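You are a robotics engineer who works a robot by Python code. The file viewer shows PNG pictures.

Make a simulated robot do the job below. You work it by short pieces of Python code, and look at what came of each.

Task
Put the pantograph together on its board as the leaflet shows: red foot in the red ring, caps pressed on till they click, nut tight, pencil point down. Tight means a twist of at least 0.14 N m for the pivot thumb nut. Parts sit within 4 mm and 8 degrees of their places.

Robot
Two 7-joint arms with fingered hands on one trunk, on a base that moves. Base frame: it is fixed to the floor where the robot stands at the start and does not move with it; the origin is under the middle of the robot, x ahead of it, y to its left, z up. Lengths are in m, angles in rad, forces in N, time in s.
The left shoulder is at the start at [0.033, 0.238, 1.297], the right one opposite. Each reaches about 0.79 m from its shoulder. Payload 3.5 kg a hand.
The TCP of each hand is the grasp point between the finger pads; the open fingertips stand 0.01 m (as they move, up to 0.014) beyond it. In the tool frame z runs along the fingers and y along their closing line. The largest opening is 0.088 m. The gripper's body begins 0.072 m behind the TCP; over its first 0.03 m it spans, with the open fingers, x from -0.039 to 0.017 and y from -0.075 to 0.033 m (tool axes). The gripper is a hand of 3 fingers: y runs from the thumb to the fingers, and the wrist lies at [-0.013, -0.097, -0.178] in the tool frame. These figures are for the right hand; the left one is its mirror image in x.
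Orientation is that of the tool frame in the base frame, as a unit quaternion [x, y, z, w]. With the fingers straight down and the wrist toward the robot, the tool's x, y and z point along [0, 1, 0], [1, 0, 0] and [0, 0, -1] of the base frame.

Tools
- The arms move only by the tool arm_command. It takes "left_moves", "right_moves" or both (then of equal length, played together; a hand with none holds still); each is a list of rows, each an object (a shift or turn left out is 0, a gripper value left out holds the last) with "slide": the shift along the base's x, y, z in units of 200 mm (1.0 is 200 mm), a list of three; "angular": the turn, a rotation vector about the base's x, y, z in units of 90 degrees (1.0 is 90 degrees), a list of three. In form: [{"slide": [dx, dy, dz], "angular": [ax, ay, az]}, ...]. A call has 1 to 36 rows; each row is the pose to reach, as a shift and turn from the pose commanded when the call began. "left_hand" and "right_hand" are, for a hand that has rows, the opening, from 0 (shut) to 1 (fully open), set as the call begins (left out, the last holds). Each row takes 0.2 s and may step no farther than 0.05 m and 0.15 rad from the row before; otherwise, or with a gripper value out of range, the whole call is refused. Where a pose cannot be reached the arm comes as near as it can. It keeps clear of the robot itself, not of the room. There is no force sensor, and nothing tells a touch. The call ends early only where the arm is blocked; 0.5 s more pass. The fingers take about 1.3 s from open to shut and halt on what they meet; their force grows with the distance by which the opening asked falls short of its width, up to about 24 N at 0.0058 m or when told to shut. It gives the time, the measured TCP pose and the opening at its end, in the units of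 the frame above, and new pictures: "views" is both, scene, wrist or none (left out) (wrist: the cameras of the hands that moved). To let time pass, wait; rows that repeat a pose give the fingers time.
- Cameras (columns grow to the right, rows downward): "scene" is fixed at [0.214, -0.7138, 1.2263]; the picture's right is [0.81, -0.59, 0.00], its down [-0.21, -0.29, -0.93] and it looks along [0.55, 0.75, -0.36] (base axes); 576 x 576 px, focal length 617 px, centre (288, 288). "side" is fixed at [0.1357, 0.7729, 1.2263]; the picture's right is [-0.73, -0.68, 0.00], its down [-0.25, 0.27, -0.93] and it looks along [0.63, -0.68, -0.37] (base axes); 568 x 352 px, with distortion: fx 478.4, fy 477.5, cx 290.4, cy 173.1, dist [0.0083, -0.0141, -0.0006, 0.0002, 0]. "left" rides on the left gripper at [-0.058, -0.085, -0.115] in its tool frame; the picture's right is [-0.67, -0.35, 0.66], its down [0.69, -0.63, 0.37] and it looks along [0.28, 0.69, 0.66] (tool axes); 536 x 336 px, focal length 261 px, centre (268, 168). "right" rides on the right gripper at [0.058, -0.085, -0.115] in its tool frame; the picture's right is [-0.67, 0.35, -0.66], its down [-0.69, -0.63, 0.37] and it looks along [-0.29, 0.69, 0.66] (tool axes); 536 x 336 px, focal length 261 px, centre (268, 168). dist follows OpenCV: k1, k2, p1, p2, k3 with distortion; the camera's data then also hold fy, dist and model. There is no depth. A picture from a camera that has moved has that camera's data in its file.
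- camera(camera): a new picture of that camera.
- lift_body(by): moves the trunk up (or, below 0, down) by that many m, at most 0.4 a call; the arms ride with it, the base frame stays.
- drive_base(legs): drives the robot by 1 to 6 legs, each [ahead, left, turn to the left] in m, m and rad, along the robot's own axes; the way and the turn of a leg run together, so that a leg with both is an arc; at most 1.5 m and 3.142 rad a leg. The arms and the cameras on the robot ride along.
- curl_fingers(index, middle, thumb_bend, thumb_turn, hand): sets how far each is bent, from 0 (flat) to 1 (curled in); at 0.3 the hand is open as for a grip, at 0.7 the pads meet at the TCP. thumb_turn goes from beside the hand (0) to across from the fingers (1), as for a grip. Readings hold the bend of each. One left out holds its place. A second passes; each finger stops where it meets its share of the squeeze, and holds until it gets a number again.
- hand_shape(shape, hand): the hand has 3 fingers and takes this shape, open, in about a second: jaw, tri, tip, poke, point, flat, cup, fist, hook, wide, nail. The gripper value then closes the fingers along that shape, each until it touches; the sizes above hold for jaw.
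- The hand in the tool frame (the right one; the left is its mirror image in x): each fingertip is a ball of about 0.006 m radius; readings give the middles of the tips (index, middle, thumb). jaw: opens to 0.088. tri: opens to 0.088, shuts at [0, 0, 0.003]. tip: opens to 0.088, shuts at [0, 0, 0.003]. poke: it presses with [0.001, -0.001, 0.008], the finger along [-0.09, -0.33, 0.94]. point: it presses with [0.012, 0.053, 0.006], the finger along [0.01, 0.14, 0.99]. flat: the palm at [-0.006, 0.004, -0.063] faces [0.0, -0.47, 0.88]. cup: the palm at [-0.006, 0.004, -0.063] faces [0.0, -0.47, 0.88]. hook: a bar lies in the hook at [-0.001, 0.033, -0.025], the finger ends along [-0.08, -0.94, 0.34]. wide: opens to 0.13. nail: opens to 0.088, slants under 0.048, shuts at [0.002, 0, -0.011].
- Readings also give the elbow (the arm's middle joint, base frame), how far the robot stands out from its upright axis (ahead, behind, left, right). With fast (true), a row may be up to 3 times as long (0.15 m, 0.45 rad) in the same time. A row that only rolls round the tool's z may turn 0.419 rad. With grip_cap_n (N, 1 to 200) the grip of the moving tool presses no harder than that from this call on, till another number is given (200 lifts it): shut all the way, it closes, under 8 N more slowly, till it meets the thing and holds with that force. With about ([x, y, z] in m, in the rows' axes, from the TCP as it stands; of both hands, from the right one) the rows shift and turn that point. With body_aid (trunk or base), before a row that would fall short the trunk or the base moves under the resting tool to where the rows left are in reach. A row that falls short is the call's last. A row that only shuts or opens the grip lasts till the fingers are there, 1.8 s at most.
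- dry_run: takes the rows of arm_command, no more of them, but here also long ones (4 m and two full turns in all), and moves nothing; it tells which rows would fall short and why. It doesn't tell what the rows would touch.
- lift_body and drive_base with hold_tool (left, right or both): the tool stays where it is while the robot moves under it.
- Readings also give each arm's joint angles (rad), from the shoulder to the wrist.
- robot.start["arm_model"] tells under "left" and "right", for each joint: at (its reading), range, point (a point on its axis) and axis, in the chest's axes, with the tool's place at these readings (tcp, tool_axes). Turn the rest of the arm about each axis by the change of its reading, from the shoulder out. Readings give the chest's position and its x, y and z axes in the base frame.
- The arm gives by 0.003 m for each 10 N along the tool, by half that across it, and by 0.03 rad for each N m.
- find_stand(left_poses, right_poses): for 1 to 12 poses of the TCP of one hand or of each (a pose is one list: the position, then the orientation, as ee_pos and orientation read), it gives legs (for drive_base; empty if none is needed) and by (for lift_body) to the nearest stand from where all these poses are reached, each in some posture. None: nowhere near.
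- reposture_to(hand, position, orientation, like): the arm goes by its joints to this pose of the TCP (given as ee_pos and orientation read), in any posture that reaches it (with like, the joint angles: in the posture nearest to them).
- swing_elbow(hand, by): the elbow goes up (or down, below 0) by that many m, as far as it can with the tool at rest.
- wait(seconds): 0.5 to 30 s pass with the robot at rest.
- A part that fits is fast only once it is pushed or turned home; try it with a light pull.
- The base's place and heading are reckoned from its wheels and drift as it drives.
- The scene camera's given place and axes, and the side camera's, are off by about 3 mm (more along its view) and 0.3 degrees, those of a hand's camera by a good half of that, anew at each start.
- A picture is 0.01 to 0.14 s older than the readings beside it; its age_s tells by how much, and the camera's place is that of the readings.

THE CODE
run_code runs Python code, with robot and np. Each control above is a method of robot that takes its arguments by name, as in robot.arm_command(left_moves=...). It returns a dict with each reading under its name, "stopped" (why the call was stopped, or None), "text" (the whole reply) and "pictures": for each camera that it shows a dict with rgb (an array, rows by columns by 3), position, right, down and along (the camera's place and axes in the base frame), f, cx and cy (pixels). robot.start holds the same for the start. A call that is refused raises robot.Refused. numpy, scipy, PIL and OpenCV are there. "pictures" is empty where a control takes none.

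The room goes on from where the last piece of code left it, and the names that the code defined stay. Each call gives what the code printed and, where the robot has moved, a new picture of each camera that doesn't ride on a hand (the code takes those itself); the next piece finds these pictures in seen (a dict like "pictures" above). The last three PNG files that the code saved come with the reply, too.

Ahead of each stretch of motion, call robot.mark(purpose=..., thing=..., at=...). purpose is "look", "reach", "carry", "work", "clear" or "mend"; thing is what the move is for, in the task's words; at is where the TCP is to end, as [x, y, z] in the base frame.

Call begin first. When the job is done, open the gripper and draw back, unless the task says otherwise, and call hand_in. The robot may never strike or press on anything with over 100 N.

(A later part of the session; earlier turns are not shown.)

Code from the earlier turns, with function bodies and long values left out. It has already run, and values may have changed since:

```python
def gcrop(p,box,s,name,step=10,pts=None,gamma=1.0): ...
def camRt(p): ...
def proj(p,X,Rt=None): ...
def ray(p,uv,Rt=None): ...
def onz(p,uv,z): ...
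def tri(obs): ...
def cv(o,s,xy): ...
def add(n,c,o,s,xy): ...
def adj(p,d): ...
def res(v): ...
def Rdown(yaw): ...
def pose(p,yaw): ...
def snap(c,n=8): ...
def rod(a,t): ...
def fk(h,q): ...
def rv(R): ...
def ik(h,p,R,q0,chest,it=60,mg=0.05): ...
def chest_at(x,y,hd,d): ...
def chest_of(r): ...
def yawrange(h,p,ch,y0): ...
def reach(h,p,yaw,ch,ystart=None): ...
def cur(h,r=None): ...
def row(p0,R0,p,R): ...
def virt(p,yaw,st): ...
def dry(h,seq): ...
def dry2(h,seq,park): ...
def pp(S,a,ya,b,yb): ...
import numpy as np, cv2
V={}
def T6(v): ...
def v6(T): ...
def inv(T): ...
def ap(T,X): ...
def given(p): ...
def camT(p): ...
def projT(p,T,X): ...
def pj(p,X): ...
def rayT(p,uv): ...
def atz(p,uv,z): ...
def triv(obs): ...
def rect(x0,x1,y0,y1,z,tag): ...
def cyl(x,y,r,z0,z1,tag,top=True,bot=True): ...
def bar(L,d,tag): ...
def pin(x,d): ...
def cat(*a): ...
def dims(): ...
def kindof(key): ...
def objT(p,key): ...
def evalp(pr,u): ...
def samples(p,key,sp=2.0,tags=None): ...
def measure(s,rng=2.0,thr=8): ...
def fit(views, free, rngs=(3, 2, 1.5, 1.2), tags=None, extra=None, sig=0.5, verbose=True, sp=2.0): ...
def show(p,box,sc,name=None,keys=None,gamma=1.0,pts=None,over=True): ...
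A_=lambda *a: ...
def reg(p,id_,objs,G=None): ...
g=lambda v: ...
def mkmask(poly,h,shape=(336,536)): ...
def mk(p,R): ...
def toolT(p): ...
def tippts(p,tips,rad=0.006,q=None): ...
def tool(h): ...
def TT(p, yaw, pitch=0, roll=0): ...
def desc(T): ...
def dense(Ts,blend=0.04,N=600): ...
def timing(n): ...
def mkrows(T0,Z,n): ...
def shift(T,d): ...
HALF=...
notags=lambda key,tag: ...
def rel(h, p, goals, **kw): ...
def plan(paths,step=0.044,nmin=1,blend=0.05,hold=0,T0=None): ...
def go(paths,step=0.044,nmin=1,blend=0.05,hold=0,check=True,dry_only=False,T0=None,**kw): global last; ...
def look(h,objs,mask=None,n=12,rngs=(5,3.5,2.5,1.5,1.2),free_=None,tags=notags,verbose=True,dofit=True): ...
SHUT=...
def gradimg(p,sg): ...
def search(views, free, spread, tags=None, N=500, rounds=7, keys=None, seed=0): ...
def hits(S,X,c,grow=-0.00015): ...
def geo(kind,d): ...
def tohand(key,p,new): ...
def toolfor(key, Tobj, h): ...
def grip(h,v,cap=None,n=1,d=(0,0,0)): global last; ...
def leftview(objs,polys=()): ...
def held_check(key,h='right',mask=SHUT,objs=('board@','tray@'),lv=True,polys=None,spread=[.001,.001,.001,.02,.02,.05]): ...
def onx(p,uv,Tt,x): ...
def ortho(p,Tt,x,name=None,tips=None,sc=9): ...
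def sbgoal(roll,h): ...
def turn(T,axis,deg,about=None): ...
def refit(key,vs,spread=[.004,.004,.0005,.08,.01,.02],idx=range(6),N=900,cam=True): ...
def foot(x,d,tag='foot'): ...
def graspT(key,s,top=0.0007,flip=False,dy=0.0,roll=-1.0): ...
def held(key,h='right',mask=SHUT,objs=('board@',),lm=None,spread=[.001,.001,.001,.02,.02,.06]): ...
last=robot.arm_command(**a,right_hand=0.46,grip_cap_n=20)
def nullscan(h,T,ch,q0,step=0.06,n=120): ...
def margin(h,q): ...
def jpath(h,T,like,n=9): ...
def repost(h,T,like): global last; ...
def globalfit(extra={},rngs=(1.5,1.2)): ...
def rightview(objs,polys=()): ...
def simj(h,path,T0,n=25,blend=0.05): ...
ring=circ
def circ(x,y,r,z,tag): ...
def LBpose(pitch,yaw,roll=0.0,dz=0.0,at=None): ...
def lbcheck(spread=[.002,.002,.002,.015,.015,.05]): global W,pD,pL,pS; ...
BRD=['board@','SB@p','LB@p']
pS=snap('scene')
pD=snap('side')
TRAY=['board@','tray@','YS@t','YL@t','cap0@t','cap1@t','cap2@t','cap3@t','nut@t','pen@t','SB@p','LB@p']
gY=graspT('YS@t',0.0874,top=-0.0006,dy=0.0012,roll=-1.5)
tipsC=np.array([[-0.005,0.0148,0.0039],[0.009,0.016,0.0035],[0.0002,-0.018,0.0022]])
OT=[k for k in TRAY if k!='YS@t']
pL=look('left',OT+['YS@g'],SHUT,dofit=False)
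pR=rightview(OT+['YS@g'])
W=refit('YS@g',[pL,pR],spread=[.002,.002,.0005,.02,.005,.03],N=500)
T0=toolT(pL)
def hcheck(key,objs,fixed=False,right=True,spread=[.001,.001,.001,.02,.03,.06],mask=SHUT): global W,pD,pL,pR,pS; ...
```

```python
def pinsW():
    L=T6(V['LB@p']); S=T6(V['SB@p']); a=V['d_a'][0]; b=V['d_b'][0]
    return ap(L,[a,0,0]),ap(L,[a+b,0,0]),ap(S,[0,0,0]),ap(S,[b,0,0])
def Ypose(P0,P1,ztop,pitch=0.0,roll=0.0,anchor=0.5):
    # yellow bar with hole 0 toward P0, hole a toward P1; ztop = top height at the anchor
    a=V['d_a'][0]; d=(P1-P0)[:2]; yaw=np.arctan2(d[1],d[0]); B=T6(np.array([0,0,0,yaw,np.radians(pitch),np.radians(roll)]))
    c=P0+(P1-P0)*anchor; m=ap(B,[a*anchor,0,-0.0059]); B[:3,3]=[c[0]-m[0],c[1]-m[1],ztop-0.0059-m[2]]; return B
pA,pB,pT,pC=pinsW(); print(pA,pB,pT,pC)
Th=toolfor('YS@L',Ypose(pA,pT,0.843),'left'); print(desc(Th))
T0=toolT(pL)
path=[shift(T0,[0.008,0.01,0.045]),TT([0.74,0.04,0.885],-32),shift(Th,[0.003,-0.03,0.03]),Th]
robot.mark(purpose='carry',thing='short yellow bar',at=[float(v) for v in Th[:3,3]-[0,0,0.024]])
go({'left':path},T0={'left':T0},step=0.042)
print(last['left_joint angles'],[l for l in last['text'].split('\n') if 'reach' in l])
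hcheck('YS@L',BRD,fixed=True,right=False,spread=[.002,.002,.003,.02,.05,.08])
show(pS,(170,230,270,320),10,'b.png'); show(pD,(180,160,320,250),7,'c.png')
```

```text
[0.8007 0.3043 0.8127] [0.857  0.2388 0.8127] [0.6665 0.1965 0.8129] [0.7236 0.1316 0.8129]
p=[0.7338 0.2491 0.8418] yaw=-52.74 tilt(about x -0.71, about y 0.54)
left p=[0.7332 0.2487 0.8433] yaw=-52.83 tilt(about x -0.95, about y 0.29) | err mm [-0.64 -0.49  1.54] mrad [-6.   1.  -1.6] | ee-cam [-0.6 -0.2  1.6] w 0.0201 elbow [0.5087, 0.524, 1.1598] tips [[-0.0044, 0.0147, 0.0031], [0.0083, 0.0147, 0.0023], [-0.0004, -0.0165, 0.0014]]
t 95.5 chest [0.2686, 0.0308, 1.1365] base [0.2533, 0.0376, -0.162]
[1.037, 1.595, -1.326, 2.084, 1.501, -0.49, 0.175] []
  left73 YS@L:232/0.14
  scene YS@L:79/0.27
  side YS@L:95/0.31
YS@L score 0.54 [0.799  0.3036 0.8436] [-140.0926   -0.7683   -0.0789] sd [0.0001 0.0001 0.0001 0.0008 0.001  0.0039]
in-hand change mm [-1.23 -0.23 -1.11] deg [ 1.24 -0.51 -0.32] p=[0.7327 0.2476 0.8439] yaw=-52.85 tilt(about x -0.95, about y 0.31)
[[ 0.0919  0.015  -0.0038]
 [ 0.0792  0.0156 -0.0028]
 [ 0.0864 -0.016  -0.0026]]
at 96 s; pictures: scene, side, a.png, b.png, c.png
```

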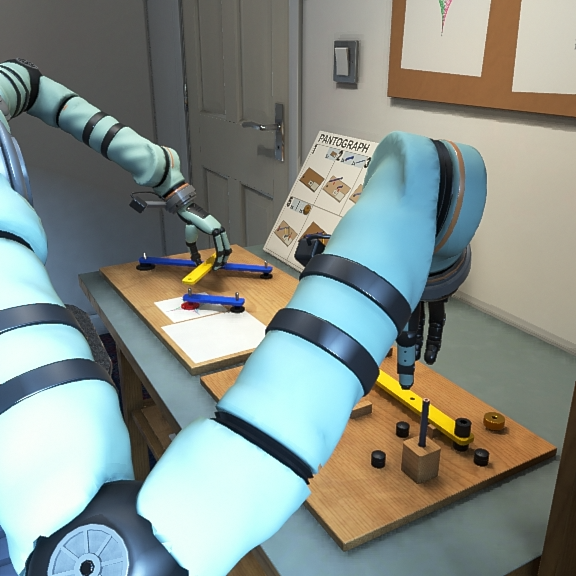

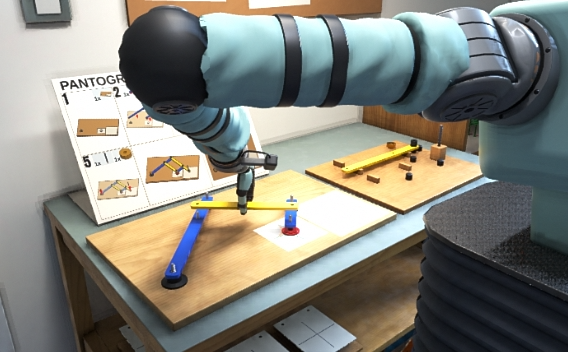

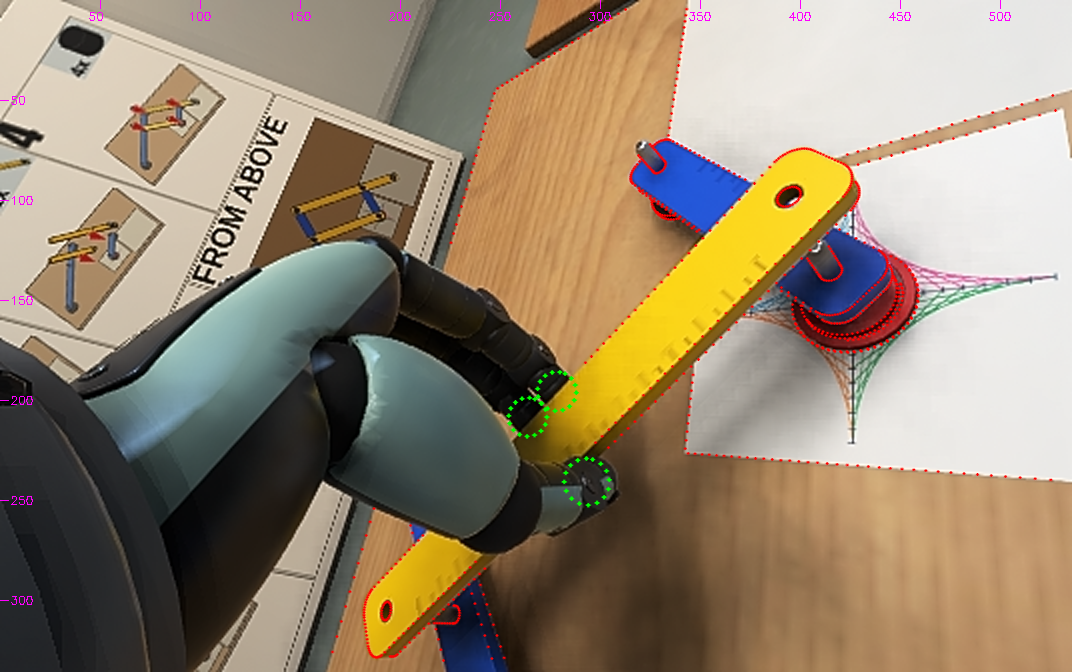

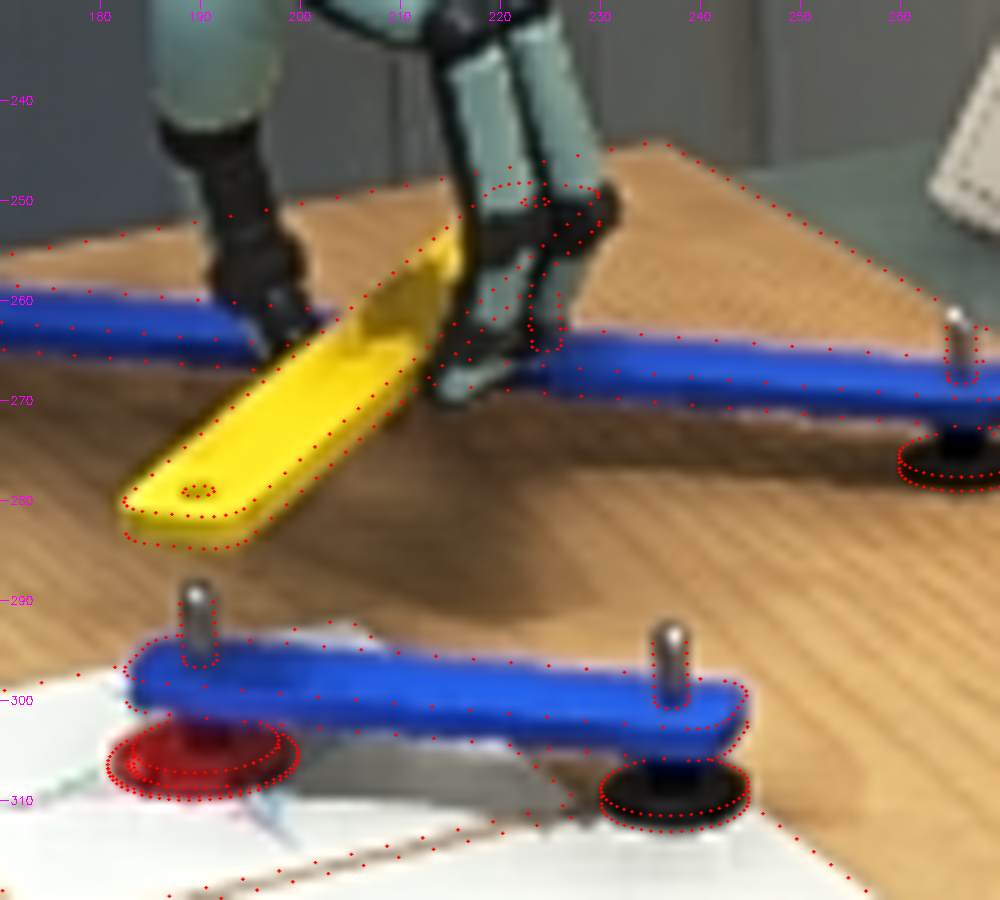

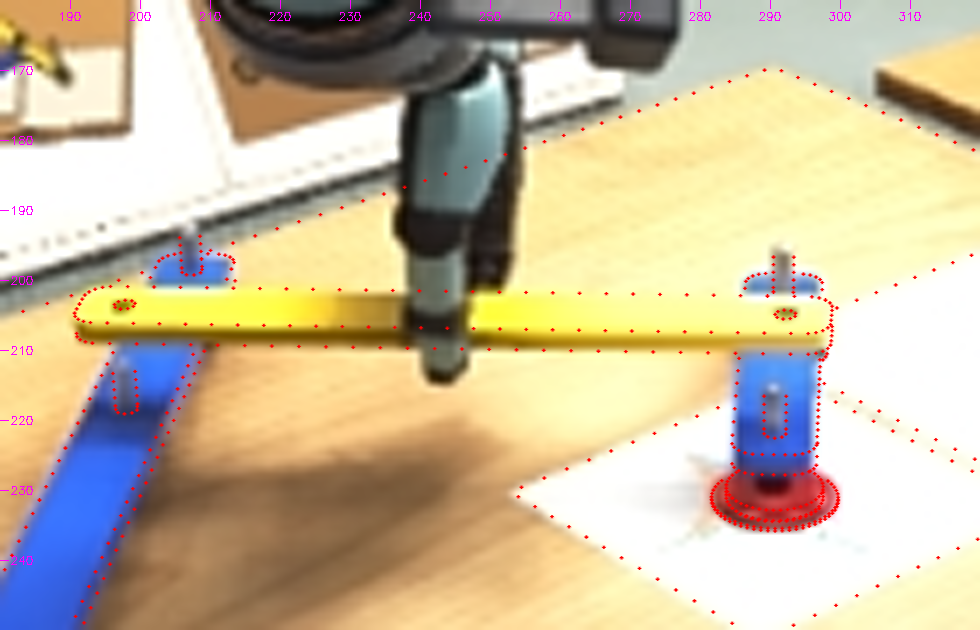

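```python
def holeerr(W,P0,P1,verbose=True):
    a=V['d_a'][0]; out=[]
    for s,P in ((0,P0),(a,P1)):
        h=ap(W,[s,0,-0.0059]); d=h-P; dx=W[:3,0].copy(); dy=W[:3,1].copy()
        out.append([d[:2]@dx[:2],d[:2]@dy[:2],d[2]])
    out=np.array(out)
    if verbose: print('hole-pin (along,lateral,bottom above blue top) mm\n',np.round(out*1000,2))
    return out
holeerr(W,pA,pT)
pts=[pj(pL,x) for x in ring(ap(W,[V['d_a'][0],0,0]),0.003,16)+ring(pT+[0,0,0.0001],0.0025,16)+ring(pT+[0,0,0.014],0.0015,12)+ring(pC+[0,0,0.0001],0.0025,12)+ring(pC+[0,0,0.014],0.0015,10)]
show(pL,(370,80,440,150),14,'a.png',over=False,pts=pts)
show(pL,(305,55,355,105),14,'b.png',over=False,pts=pts)
pts=[pj(pL,x) for x in ring(ap(W,[0,0,0]),0.003,16)+ring(pA+[0,0,0.0001],0.0025,16)+ring(pA+[0,0,0.014],0.0015,12)]
show(pL,(175,280,245,336),14,'c.png',over=False,pts=pts,gamma=0.6)
```

```text
hole-pin (along,lateral,bottom above blue top) mm
 [[ 1.76 -0.53 25.01]
 [ 2.49  2.82 27.18]]
at 96 s; pictures: a.png, b.png, c.png
```

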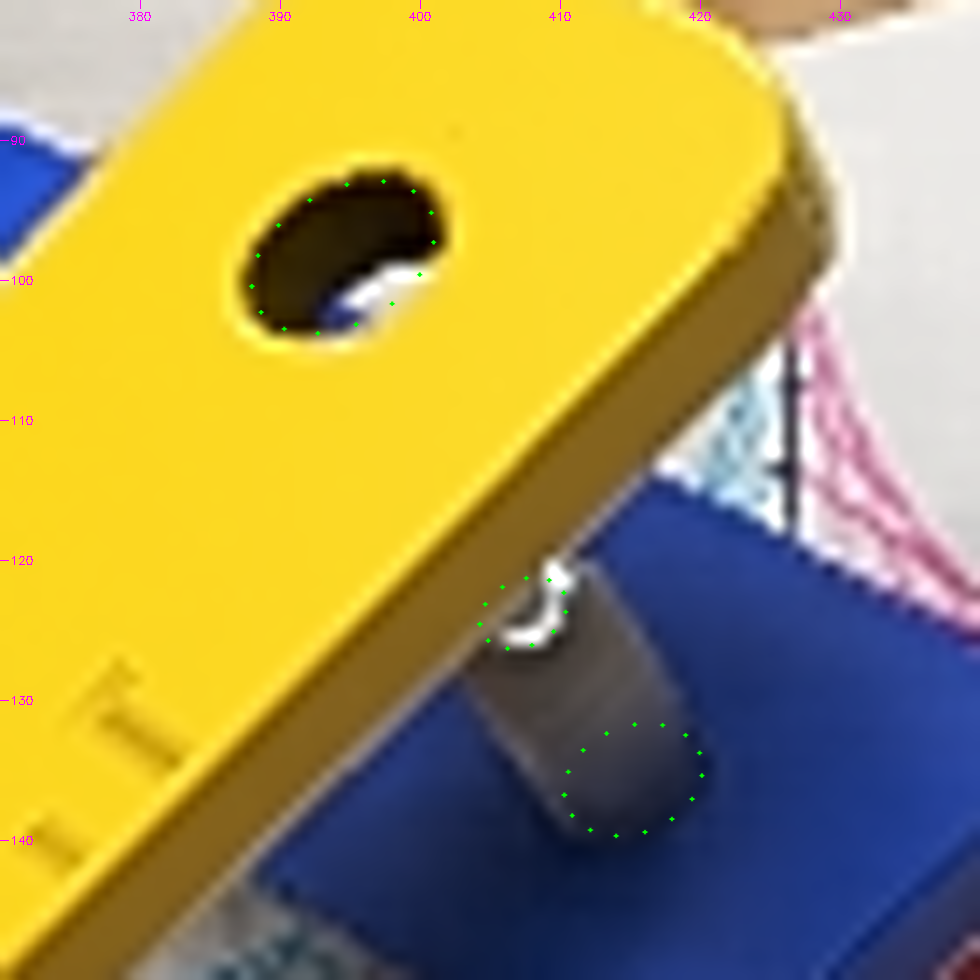

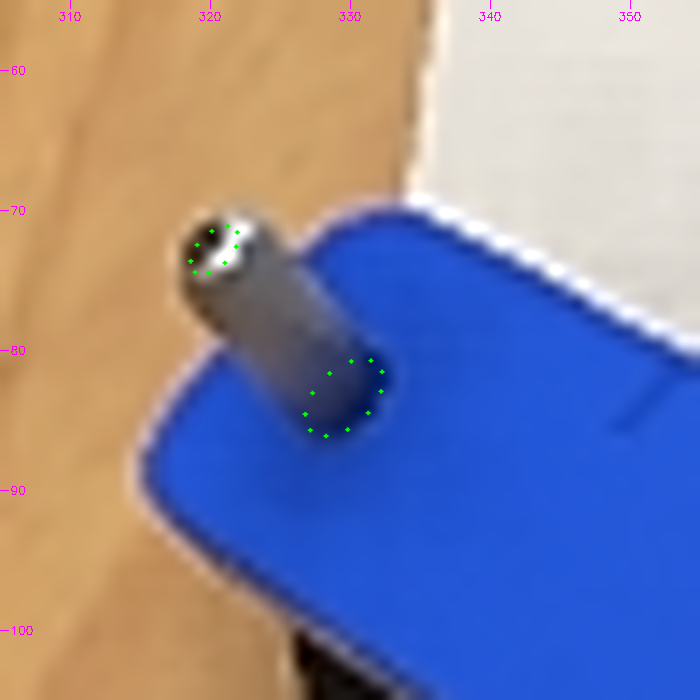

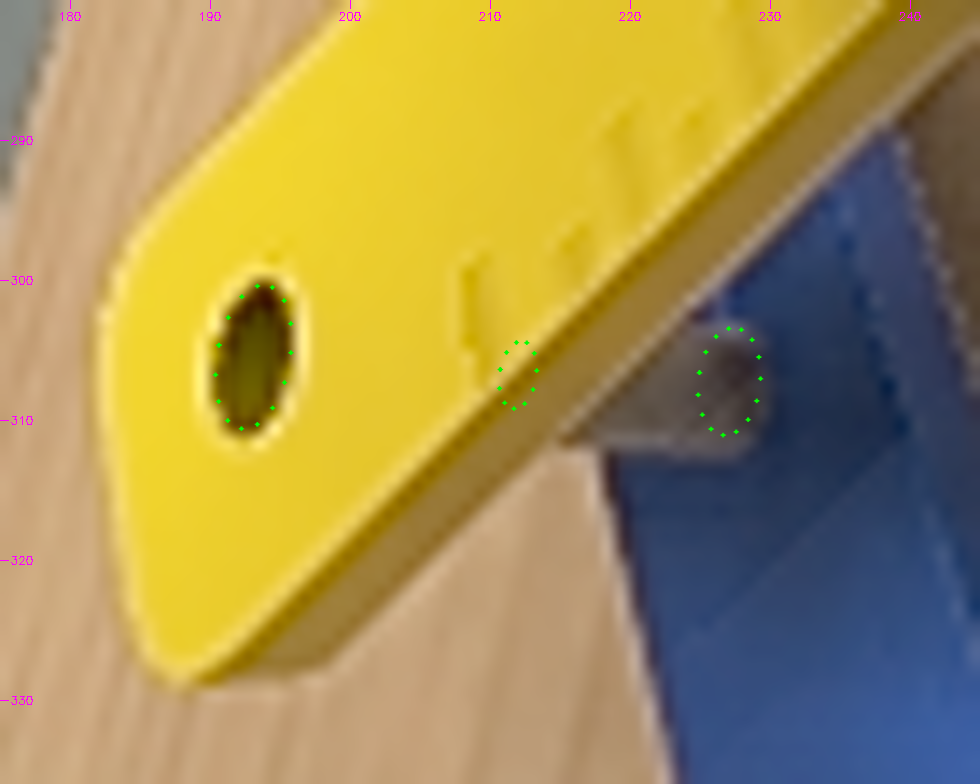

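```python
T0=toolT(pL)
T1=toolfor('YS@L',Ypose(pA,pT,0.8127+0.0059+0.0165),'left'); print(desc(T1))
go({'left':[T1]},T0={'left':T0},nmin=4)
hcheck('YS@L',BRD,fixed=True,right=False,spread=[.001,.001,.002,.01,.02,.05])
holeerr(W,pA,pT);
```

```text
p=[0.7335 0.2498 0.8342] yaw=-53.98 tilt(about x -1.00, about y 1.08)
left p=[0.7351 0.2503 0.8338] yaw=-53.71 tilt(about x -0.62, about y 0.77) | err mm [ 1.58  0.59 -0.41] mrad [2.1 8.3 4.6] | ee-cam [-1.6 -1.3 -0.5] w 0.0201 elbow [0.5135, 0.5188, 1.1524] tips [[-0.0044, 0.0147, 0.0031], [0.0083, 0.0147, 0.0023], [-0.0004, -0.0165, 0.0014]]
t 96.6 chest [0.2686, 0.0308, 1.1365] base [0.2533, 0.0376, -0.162]
  left74 YS@L:231/0.16
  scene YS@L:77/0.24
  side YS@L:99/0.26
YS@L score 0.54 [0.8007 0.3042 0.8331] [-140.8952   -0.2766   -0.1953] sd [0.0001 0.0001 0.0001 0.0008 0.001  0.004 ]
in-hand change mm [-0.04 -0.06  0.02] deg [0.06 0.06 0.17] p=[0.7337 0.2491 0.8327] yaw=-53.72 tilt(about x -0.65, about y 0.73)
[[ 0.0918  0.0149 -0.0038]
 [ 0.0791  0.0155 -0.0028]
 [ 0.0863 -0.0161 -0.0025]]
hole-pin (along,lateral,bottom above blue top) mm
 [[ 0.03  0.1  14.52]
 [ 0.74  1.04 15.2 ]]
at 97 s; pictures: scene, side, a.png
```

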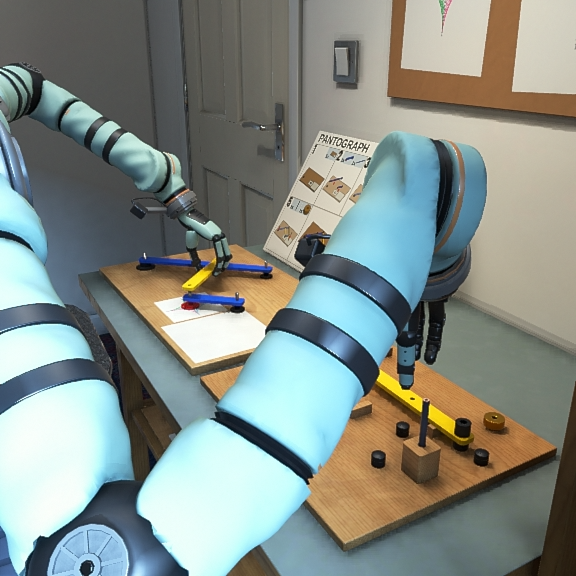

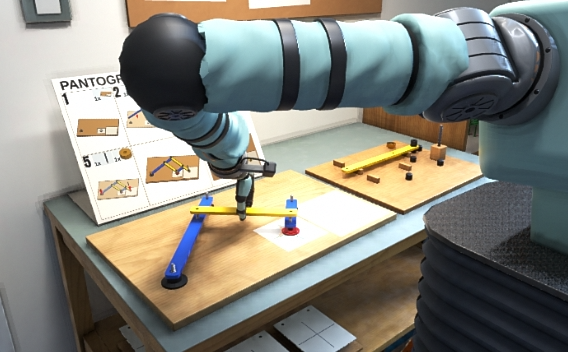

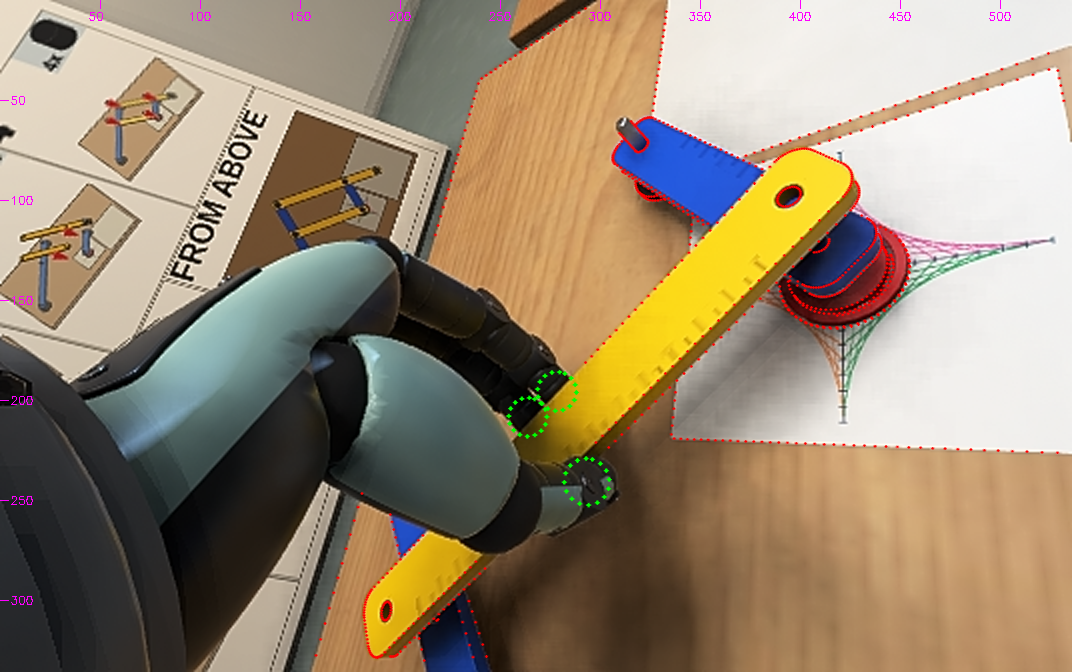

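```python
T0=toolT(pL)
Ta=toolfor('YS@L',Ypose(pA,pT,0.8127+0.0059+0.0138,anchor=0.7),'left'); T1=toolfor('YS@L',Ypose(pA,pT,0.8127+0.0059+0.008,anchor=0.9),'left'); print(desc(T1))
go({'left':[Ta,T1]},T0={'left':T0},nmin=5,blend=0.001)
hcheck('YS@L',BRD,fixed=True,right=False,spread=[.001,.001,.003,.01,.04,.05])
holeerr(W,pA,pT);
```

```text
p=[0.7338 0.25   0.8258] yaw=-54.04 tilt(about x -0.83, about y 1.01)
left p=[0.7346 0.2507 0.8267] yaw=-54.24 tilt(about x -0.92, about y 1.38) | err mm [0.85 0.65 0.92] mrad [ 2.6 -6.1 -3.5] | ee-cam [-1.8 -1.2  0.2] w 0.0183 elbow [0.5128, 0.5189, 1.1513] tips [[-0.0052, 0.0149, 0.0029], [0.0087, 0.0135, 0.0044], [0.0006, -0.016, 0.0017]]
t 98.1 chest [0.2686, 0.0308, 1.1365] base [0.2533, 0.0376, -0.162]
  left75 YS@L:215/0.11
  scene YS@L:73/0.19
  side YS@L:89/0.29
YS@L score 0.54 [0.8017 0.3037 0.8328] [-141.5984    3.7087   -0.9429] sd [0.0001 0.0001 0.0001 0.0009 0.0011 0.0039]
in-hand change mm [ 0.23 -0.11  4.75] deg [-0.24  3.46 -1.03] p=[0.7342 0.2495 0.8268] yaw=-54.24 tilt(about x -0.91, about y 1.27)
[[ 0.0927  0.0153 -0.0025]
 [ 0.0788  0.0145 -0.0046]
 [ 0.0855 -0.0154 -0.0026]]
hole-pin (along,lateral,bottom above blue top) mm
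 [[-0.81  0.98 14.17]
 [-0.46 -0.19  2.84]]
at 98 s; pictures: scene, side, a.png
```

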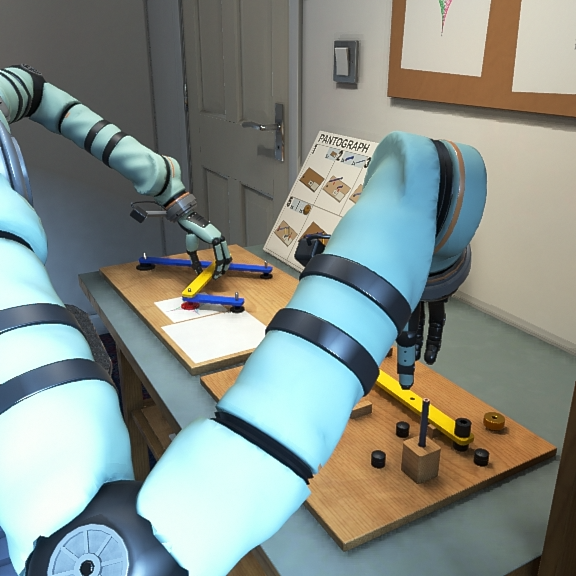

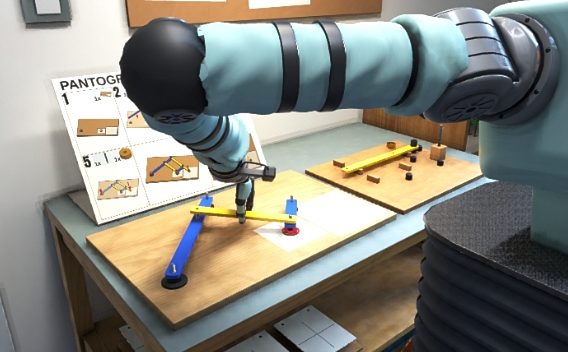

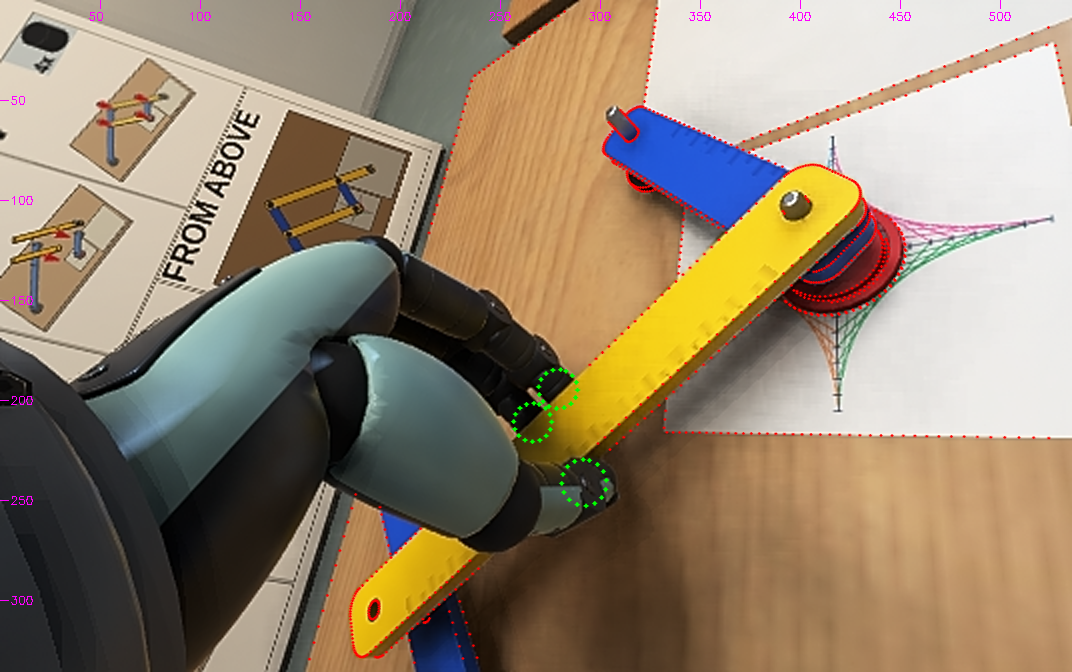

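```python
V['d_rh'][:]=0.0031; V['d_rp'][:]=0.003
vs=[pL,pS,pD]
old={k:V[k].copy() for k in ('LB@p','SB@p','YS@L')}
G,SD=fit(vs,{'n_'+pL['id']:None,'LB@p':[3],'SB@p':[0,1,3],'YS@L':None},rngs=(2,1.5,1.2),tags=notags)
for k in old: print(k,V[k]-old[k],SD[k])
W=objT(pL,'YS@L'); pA,pB,pT,pC=pinsW(); holeerr(W,pA,pT)
pts=[pj(pL,x) for x in ring(ap(W,[0,0,0]),0.0032,16)+ring(pA+[0,0,0.0001],0.003,16)+ring(pA+[0,0,0.014],0.0015,12)]
show(pL,(165,275,235,336),14,'a.png',over=False,pts=pts,gamma=0.6)
pts=[pj(pL,x) for x in ring(ap(W,[V['d_a'][0],0,0]),0.0032,16)+ring(pT+[0,0,0.014],0.0015,12)+ring(pC+[0,0,0.0001],0.003,12)+ring(pC+[0,0,0.014],0.0015,10)]
show(pL,(295,45,420,125),8,'b.png',over=False,pts=pts)
show(pD,(180,190,230,230),16,'c.png')
```

```text
left75 board@:198/0.14 SB@p:222/0.21 LB@p:20/0.08 YS@L:218/0.10
  scene board@:326/0.13 SB@p:141/0.21 LB@p:133/0.27 YS@L:73/0.20
  side board@:366/0.19 SB@p:99/0.27 LB@p:131/0.33 YS@L:92/0.25
LB@p [ 0.      0.      0.     -0.0005  0.      0.    ] [0.     0.     0.     0.0006 0.     0.    ]
SB@p [-0.0003  0.0005  0.     -0.0015  0.      0.    ] [0.0001 0.0001 0.     0.0011 0.     0.    ]
YS@L [-0.     -0.      0.      0.0002  0.0002 -0.0003] [0.0001 0.0001 0.0001 0.0009 0.0012 0.0039]
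hole-pin (along,lateral,bottom above blue top) mm
 [[-0.75  0.56 14.13]
 [-0.22  0.16  2.73]]
at 98 s; pictures: a.png, b.png, c.png
```

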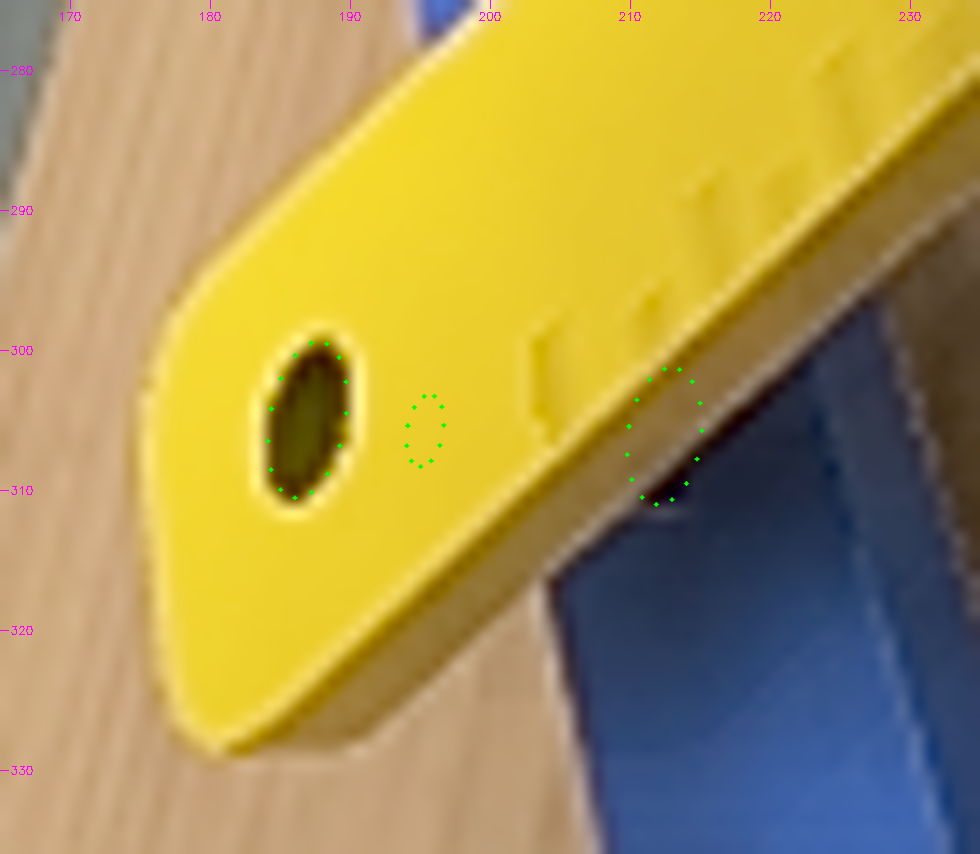

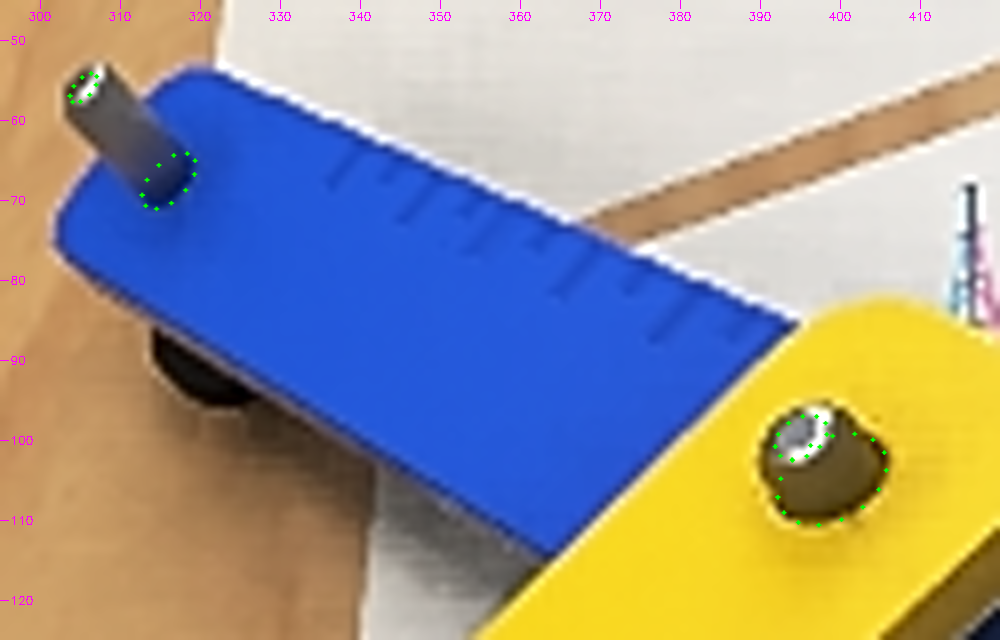

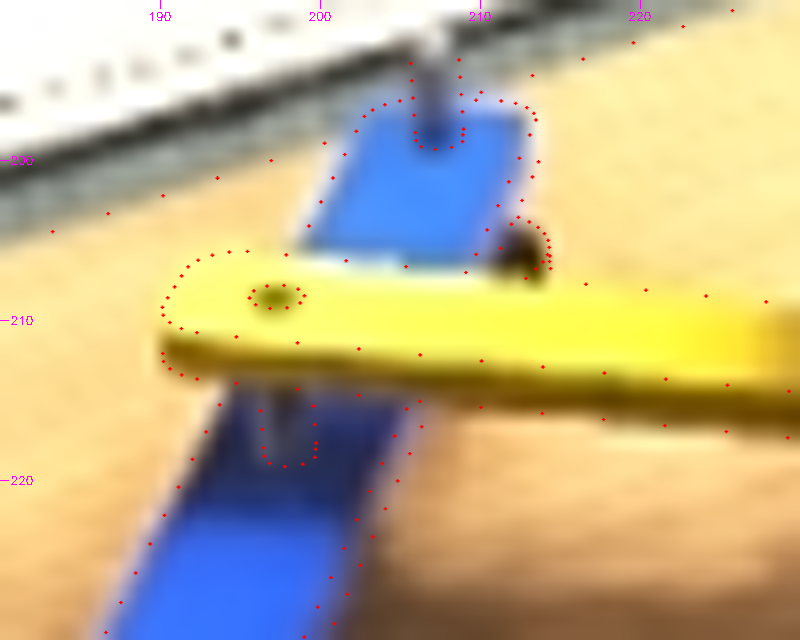

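```python
robot.mark(purpose='work',thing='short yellow bar',at=[0.7335,0.25,0.8225])
T0=toolT(pL)
p1=shift(turn(T0,[0,0,1],0.3,about=pT),[0,0,-0.0012]); p2=shift(turn(T0,[0,0,1],0.5,about=pT),[0,0,-0.004])
go({'left':[p1,p2]},T0={'left':T0},nmin=5,blend=0.0005)
hcheck('YS@L',BRD,fixed=True,right=False,spread=[.001,.001,.004,.01,.05,.05])
holeerr(W,pA,pT);
```

```text
left p=[0.7347 0.2505 0.8222] yaw=-53.77 tilt(about x -0.99, about y 1.30) | err mm [ 1.24  0.23 -0.5 ] mrad [-0.3 -0.6 -1.5] | ee-cam [-0.3  0.1 -0.7] w 0.017 elbow [0.5141, 0.521, 1.1458] tips [[-0.0052, 0.0153, 0.0036], [0.0087, 0.0135, 0.0044], [0.0, -0.0173, 0.0028]]
t 99.4 chest [0.2686, 0.0308, 1.1365] base [0.2533, 0.0376, -0.162]
  left76 YS@L:188/0.10
  scene YS@L:56/0.23
  side YS@L:79/0.22
YS@L score 0.54 [0.8006 0.3055 0.8234] [-141.0685    1.4471    0.0077] sd [0.0001 0.0001 0.0001 0.001  0.0013 0.0041]
in-hand change mm [-0.88  0.24 -3.71] deg [ 0.05 -2.18  0.96] p=[0.7338 0.2498 0.8212] yaw=-53.75 tilt(about x -0.92, about y 1.17)
[[ 0.0928  0.0164 -0.0032]
 [ 0.0789  0.0153 -0.0041]
 [ 0.0861 -0.0159 -0.003 ]]
hole-pin (along,lateral,bottom above blue top) mm
 [[-0.93 -0.98  4.76]
 [-0.09 -0.02  0.25]]
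at 99 s; pictures: scene, side, a.png
```

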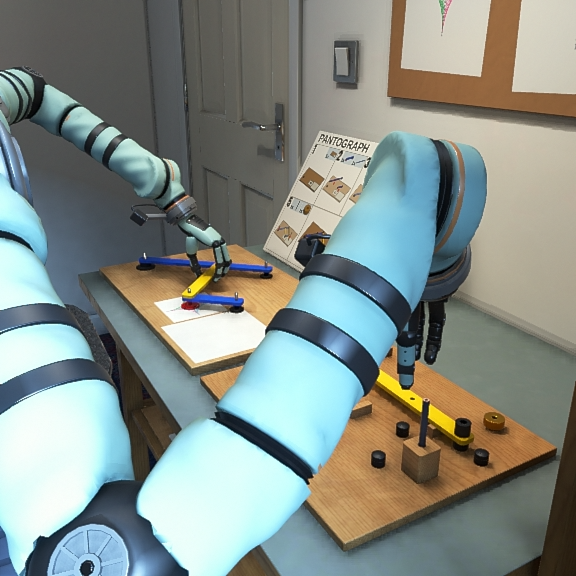

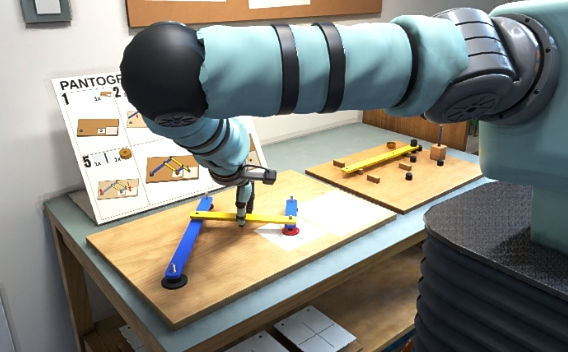

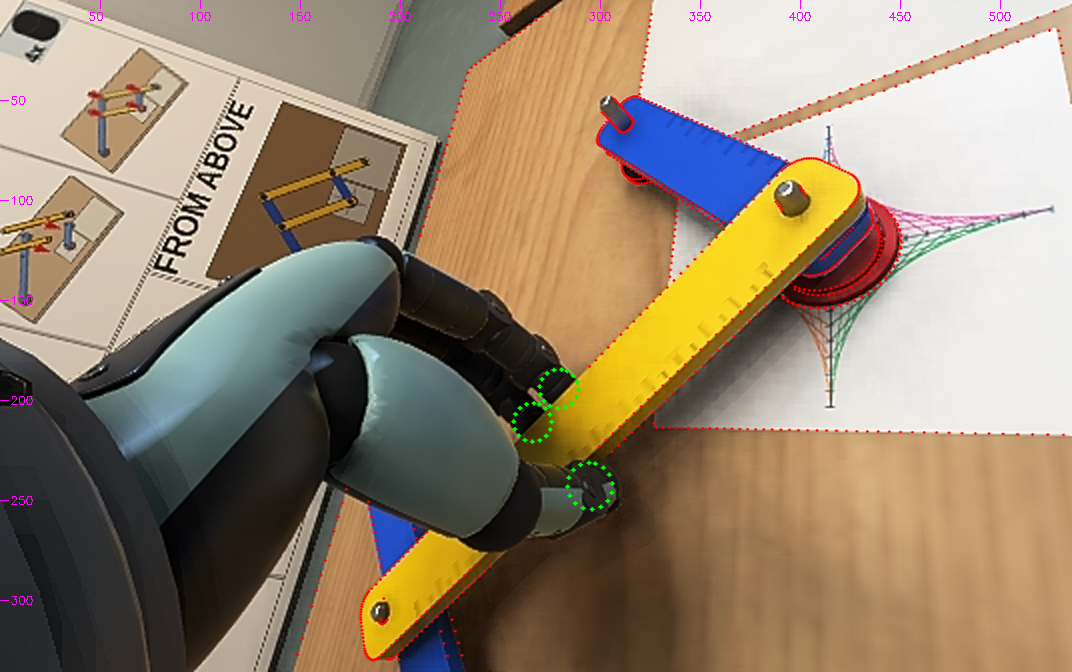

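```python
T0=toolT(pL)
go({'left':[shift(T0,[0,0,-0.003])]},T0={'left':T0},nmin=3)
robot.mark(purpose='clear',thing='short yellow bar',at=[0.735,0.25,0.87])
grip('left',0.46,cap=20)
V['YS@p']=v6(W); V['YS@p'][2]=0.8187; V['YS@p'][4:]=0
BRD=['board@','SB@p','LB@p','YS@p']
pL=look('left',BRD,HALF,dofit=False); pS=snap('scene'); pD=snap('side')
for p in (pS,pD): reg(p,None,BRD)
W=refit('YS@p',[pL,pS,pD],spread=[.001,.001,.002,.01,.02,.02],N=400)
old={k:V[k].copy() for k in ('LB@p','SB@p')}
G,SD=fit([pL,pS,pD],{'n_'+pL['id']:None,'LB@p':[0,1,3],'SB@p':[0,1,3],'YS@p':None},rngs=(2,1.5,1.2),tags=notags)
for k in old: print(k,V[k]-old[k],SD[k])
W=T6(V['YS@p']); pA,pB,pT,pC=pinsW(); holeerr(W,pA,pT); print(desc(toolT(pL)),'|B-C|',np.linalg.norm((pB-pC)[:2]))
show(pL,(0,0,536,336),2,'a.png'); show(pS,(170,230,290,320),8,'b.png'); show(pD,(160,170,320,290),6,'c.png')
```

```text
left p=[0.7329 0.2512 0.82  ] yaw=-53.85 tilt(about x -0.80, about y 1.39) | err mm [-0.89  1.41  1.79] mrad [ 3.9 -1.7 -1.7] | ee-cam [-0.1 -1.  -0.4] w 0.0176 elbow [0.5127, 0.5181, 1.1441] tips [[-0.0052, 0.0153, 0.0036], [0.0095, 0.0155, 0.004], [0.0, -0.0173, 0.0028]]
t 100.5 chest [0.2686, 0.0308, 1.1365] base [0.2533, 0.0376, -0.162]
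grip left 0.0391 [[-0.0049, 0.0255, 0.0039], [0.0101, 0.026, 0.0031], [-0.0002, -0.0266, 0.0022]] None t 101.8
  left77 YS@p:186/0.09
  scene YS@p:65/0.19
  side YS@p:80/0.19
YS@p score 0.55 [0.8007 0.3055 0.8187] [-141.2791    0.001    -0.0043] sd [0.0001 0.0001 0.0001 0.001  0.0012 0.004 ]
  left77 board@:188/0.14 SB@p:205/0.20 LB@p:27/0.13 YS@p:179/0.09
  scene board@:328/0.13 SB@p:140/0.24 LB@p:134/0.30 YS@p:65/0.22
  side board@:362/0.20 SB@p:89/0.32 LB@p:133/0.23 YS@p:73/0.19
LB@p [-0.0004  0.0006  0.      0.0049  0.      0.    ] [0.0002 0.0001 0.     0.0011 0.     0.    ]
SB@p [-0.0005  0.0005  0.     -0.0018  0.      0.    ] [0.0001 0.0001 0.     0.0011 0.     0.    ]
hole-pin (along,lateral,bottom above blue top) mm
 [[ 0.16 -0.21  0.28]
 [ 0.08 -0.05 -0.09]]
p=[0.7333 0.2501 0.8188] yaw=-53.76 tilt(about x -0.88, about y 1.24) |B-C| 0.17257834469365754
at 102 s; pictures: scene, side, a.png, b.png, c.png
```

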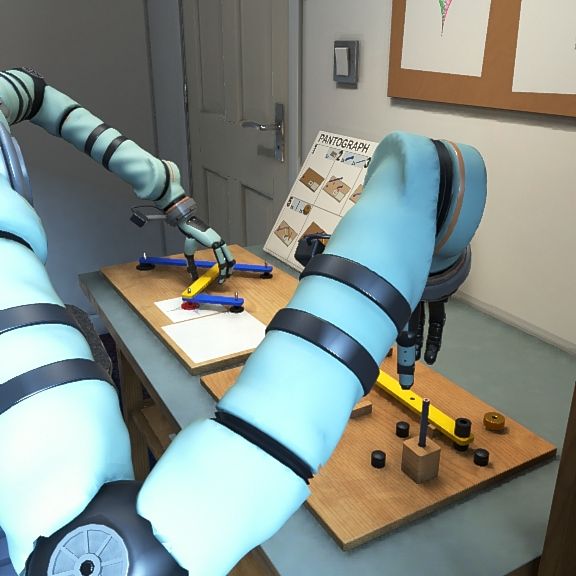

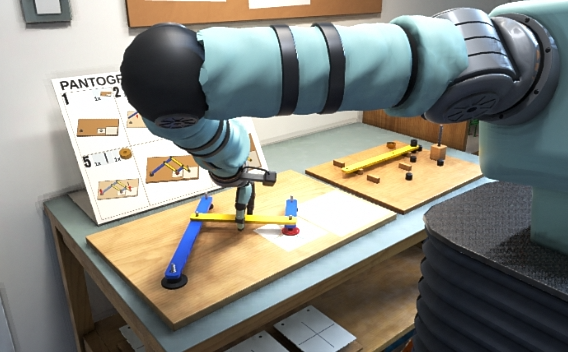

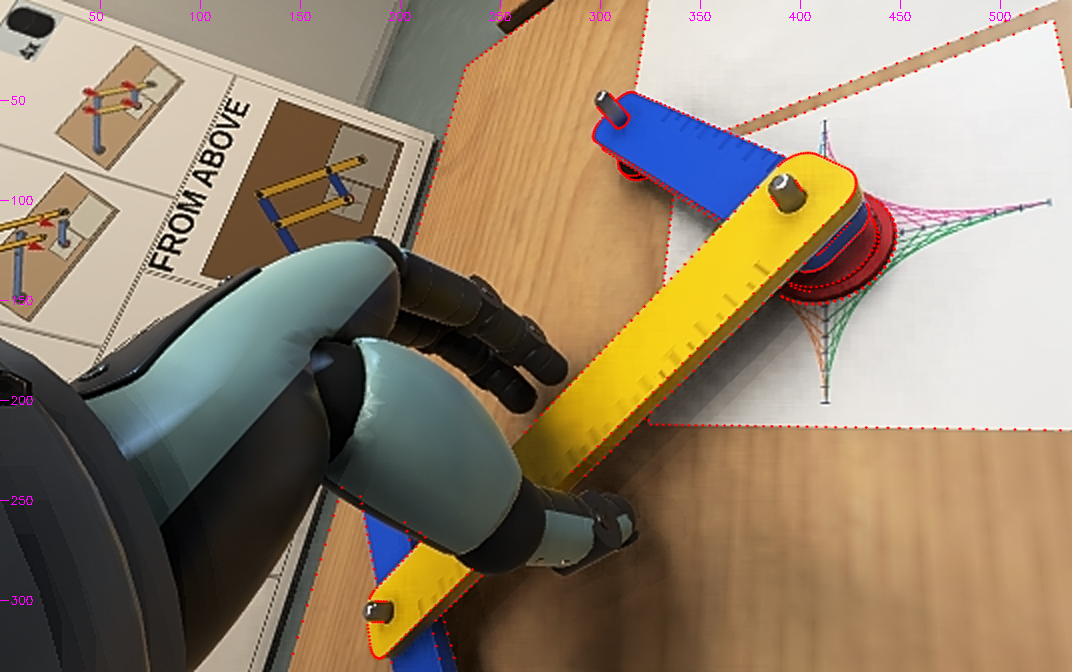

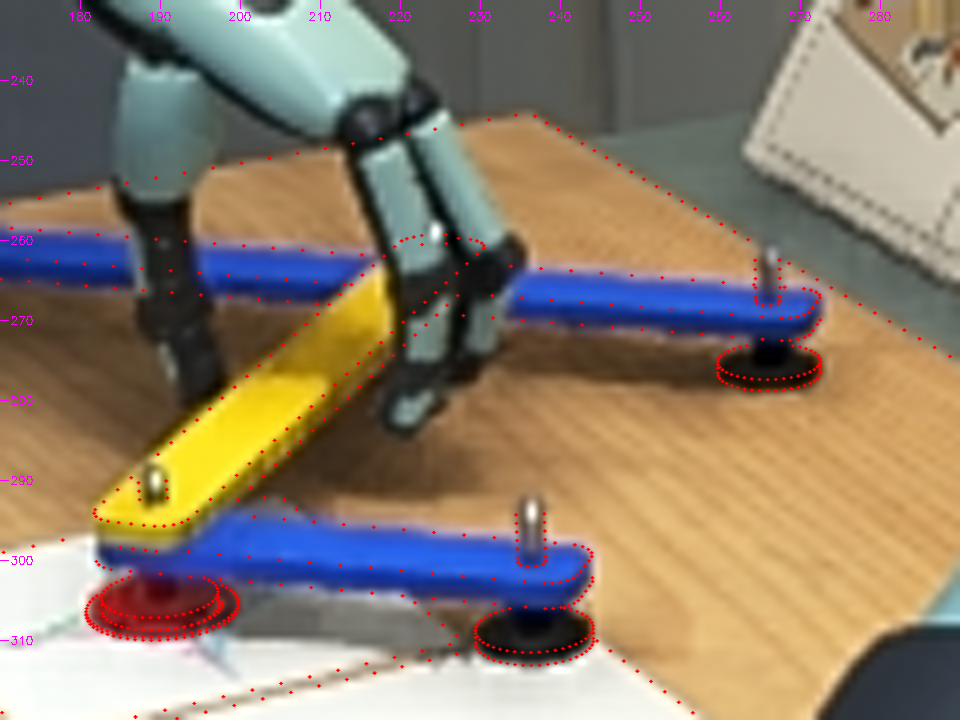

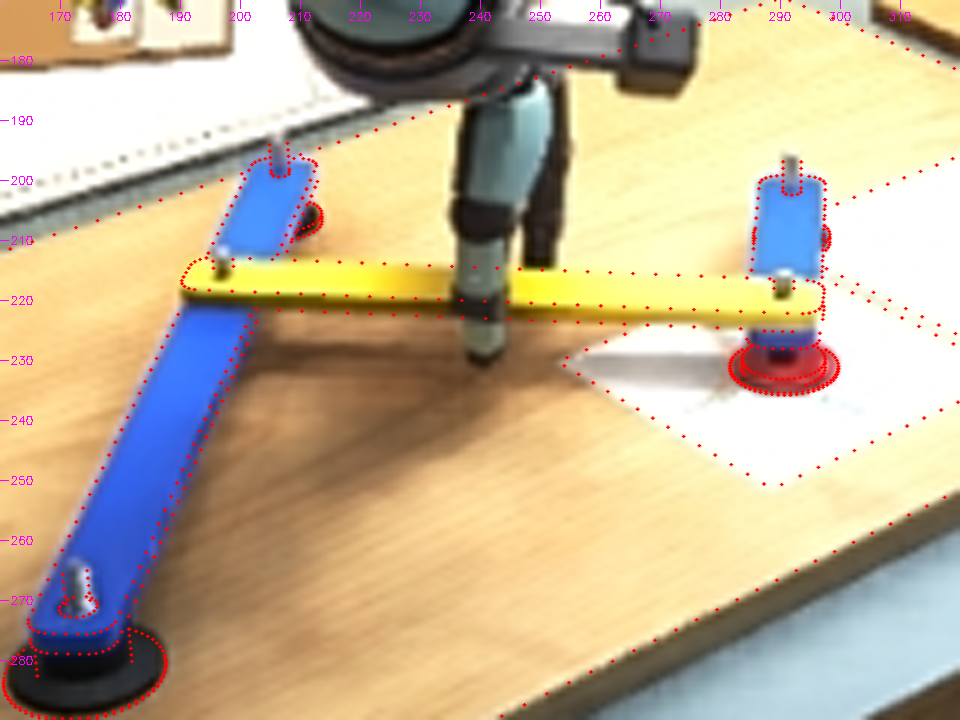

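```python
V['YS@p'][4:]=0
gY=graspT('YL@t',0.147,top=-0.0006,dy=0.0012,roll=-1.5); print(desc(gY))
T0=toolT(pL)
path=[shift(T0,[0,0,0.05]),TT([0.755,0.02,0.89],-30),shift(gY,[0,0.01,0.055]),shift(gY,[0,0,0.02])]
robot.mark(purpose='reach',thing='long yellow bar',at=[float(v) for v in gY[:3,3]])
go({'left':path},T0={'left':T0})
print(last['left_joint angles'],[l for l in last['text'].split('\n') if 'reach' in l])
TRAY=['board@','tray@','YL@t','cap0@t','cap1@t','cap2@t','cap3@t','nut@t','pen@t','SB@p','LB@p','YS@p']
pL=look('left',TRAY,HALF)
pR=rightview(TRAY)
show(pL,(0,0,536,336),2,'a.png',pts=tippts(pL,last['left_fingertips']))
show(pR,(0,0,536,336),2,'b.png',pts=tippts(pR,last['left_fingertips'],q=pL))
```

```text
p=[ 0.7396 -0.2412  0.8097] yaw=-6.43 tilt(about x -1.50, about y -0.00)
left p=[ 0.7417 -0.2366  0.8272] yaw=-6.49 tilt(about x -1.65, about y 0.19) | err mm [ 2.06  4.6  -2.56] mrad [ 3.1 -3.  -0.8] | ee-cam [-1.1 -0.2 -1.1] w 0.0394 elbow [0.5935, 0.0637, 1.0805] tips [[-0.0049, 0.0255, 0.0039], [0.0085, 0.0263, 0.0029], [-0.0002, -0.0266, 0.0022]]
t 106.2 chest [0.2712, 0.0291, 1.1353] base [0.2533, 0.0376, -0.162]
[1.627, -0.14, -1.496, 0.871, 1.232, -1.497, 2.028] []
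  left78 board@:6/0.45 tray@:47/0.07 YL@t:312/0.14 cap1@t:97/0.40 cap3@t:51/0.44 nut@t:119/0.19
left78 n [ 0.0009  0.0007 -0.0005  0.0006 -0.0026  0.0011] sd [0.0001 0.0001 0.0001 0.0003 0.0006 0.0006] p=[ 0.7409 -0.2365  0.8269] yaw=-6.50 tilt(about x -1.78, about y 0.29)
at 106 s; pictures: scene, side, a.png, b.png
```

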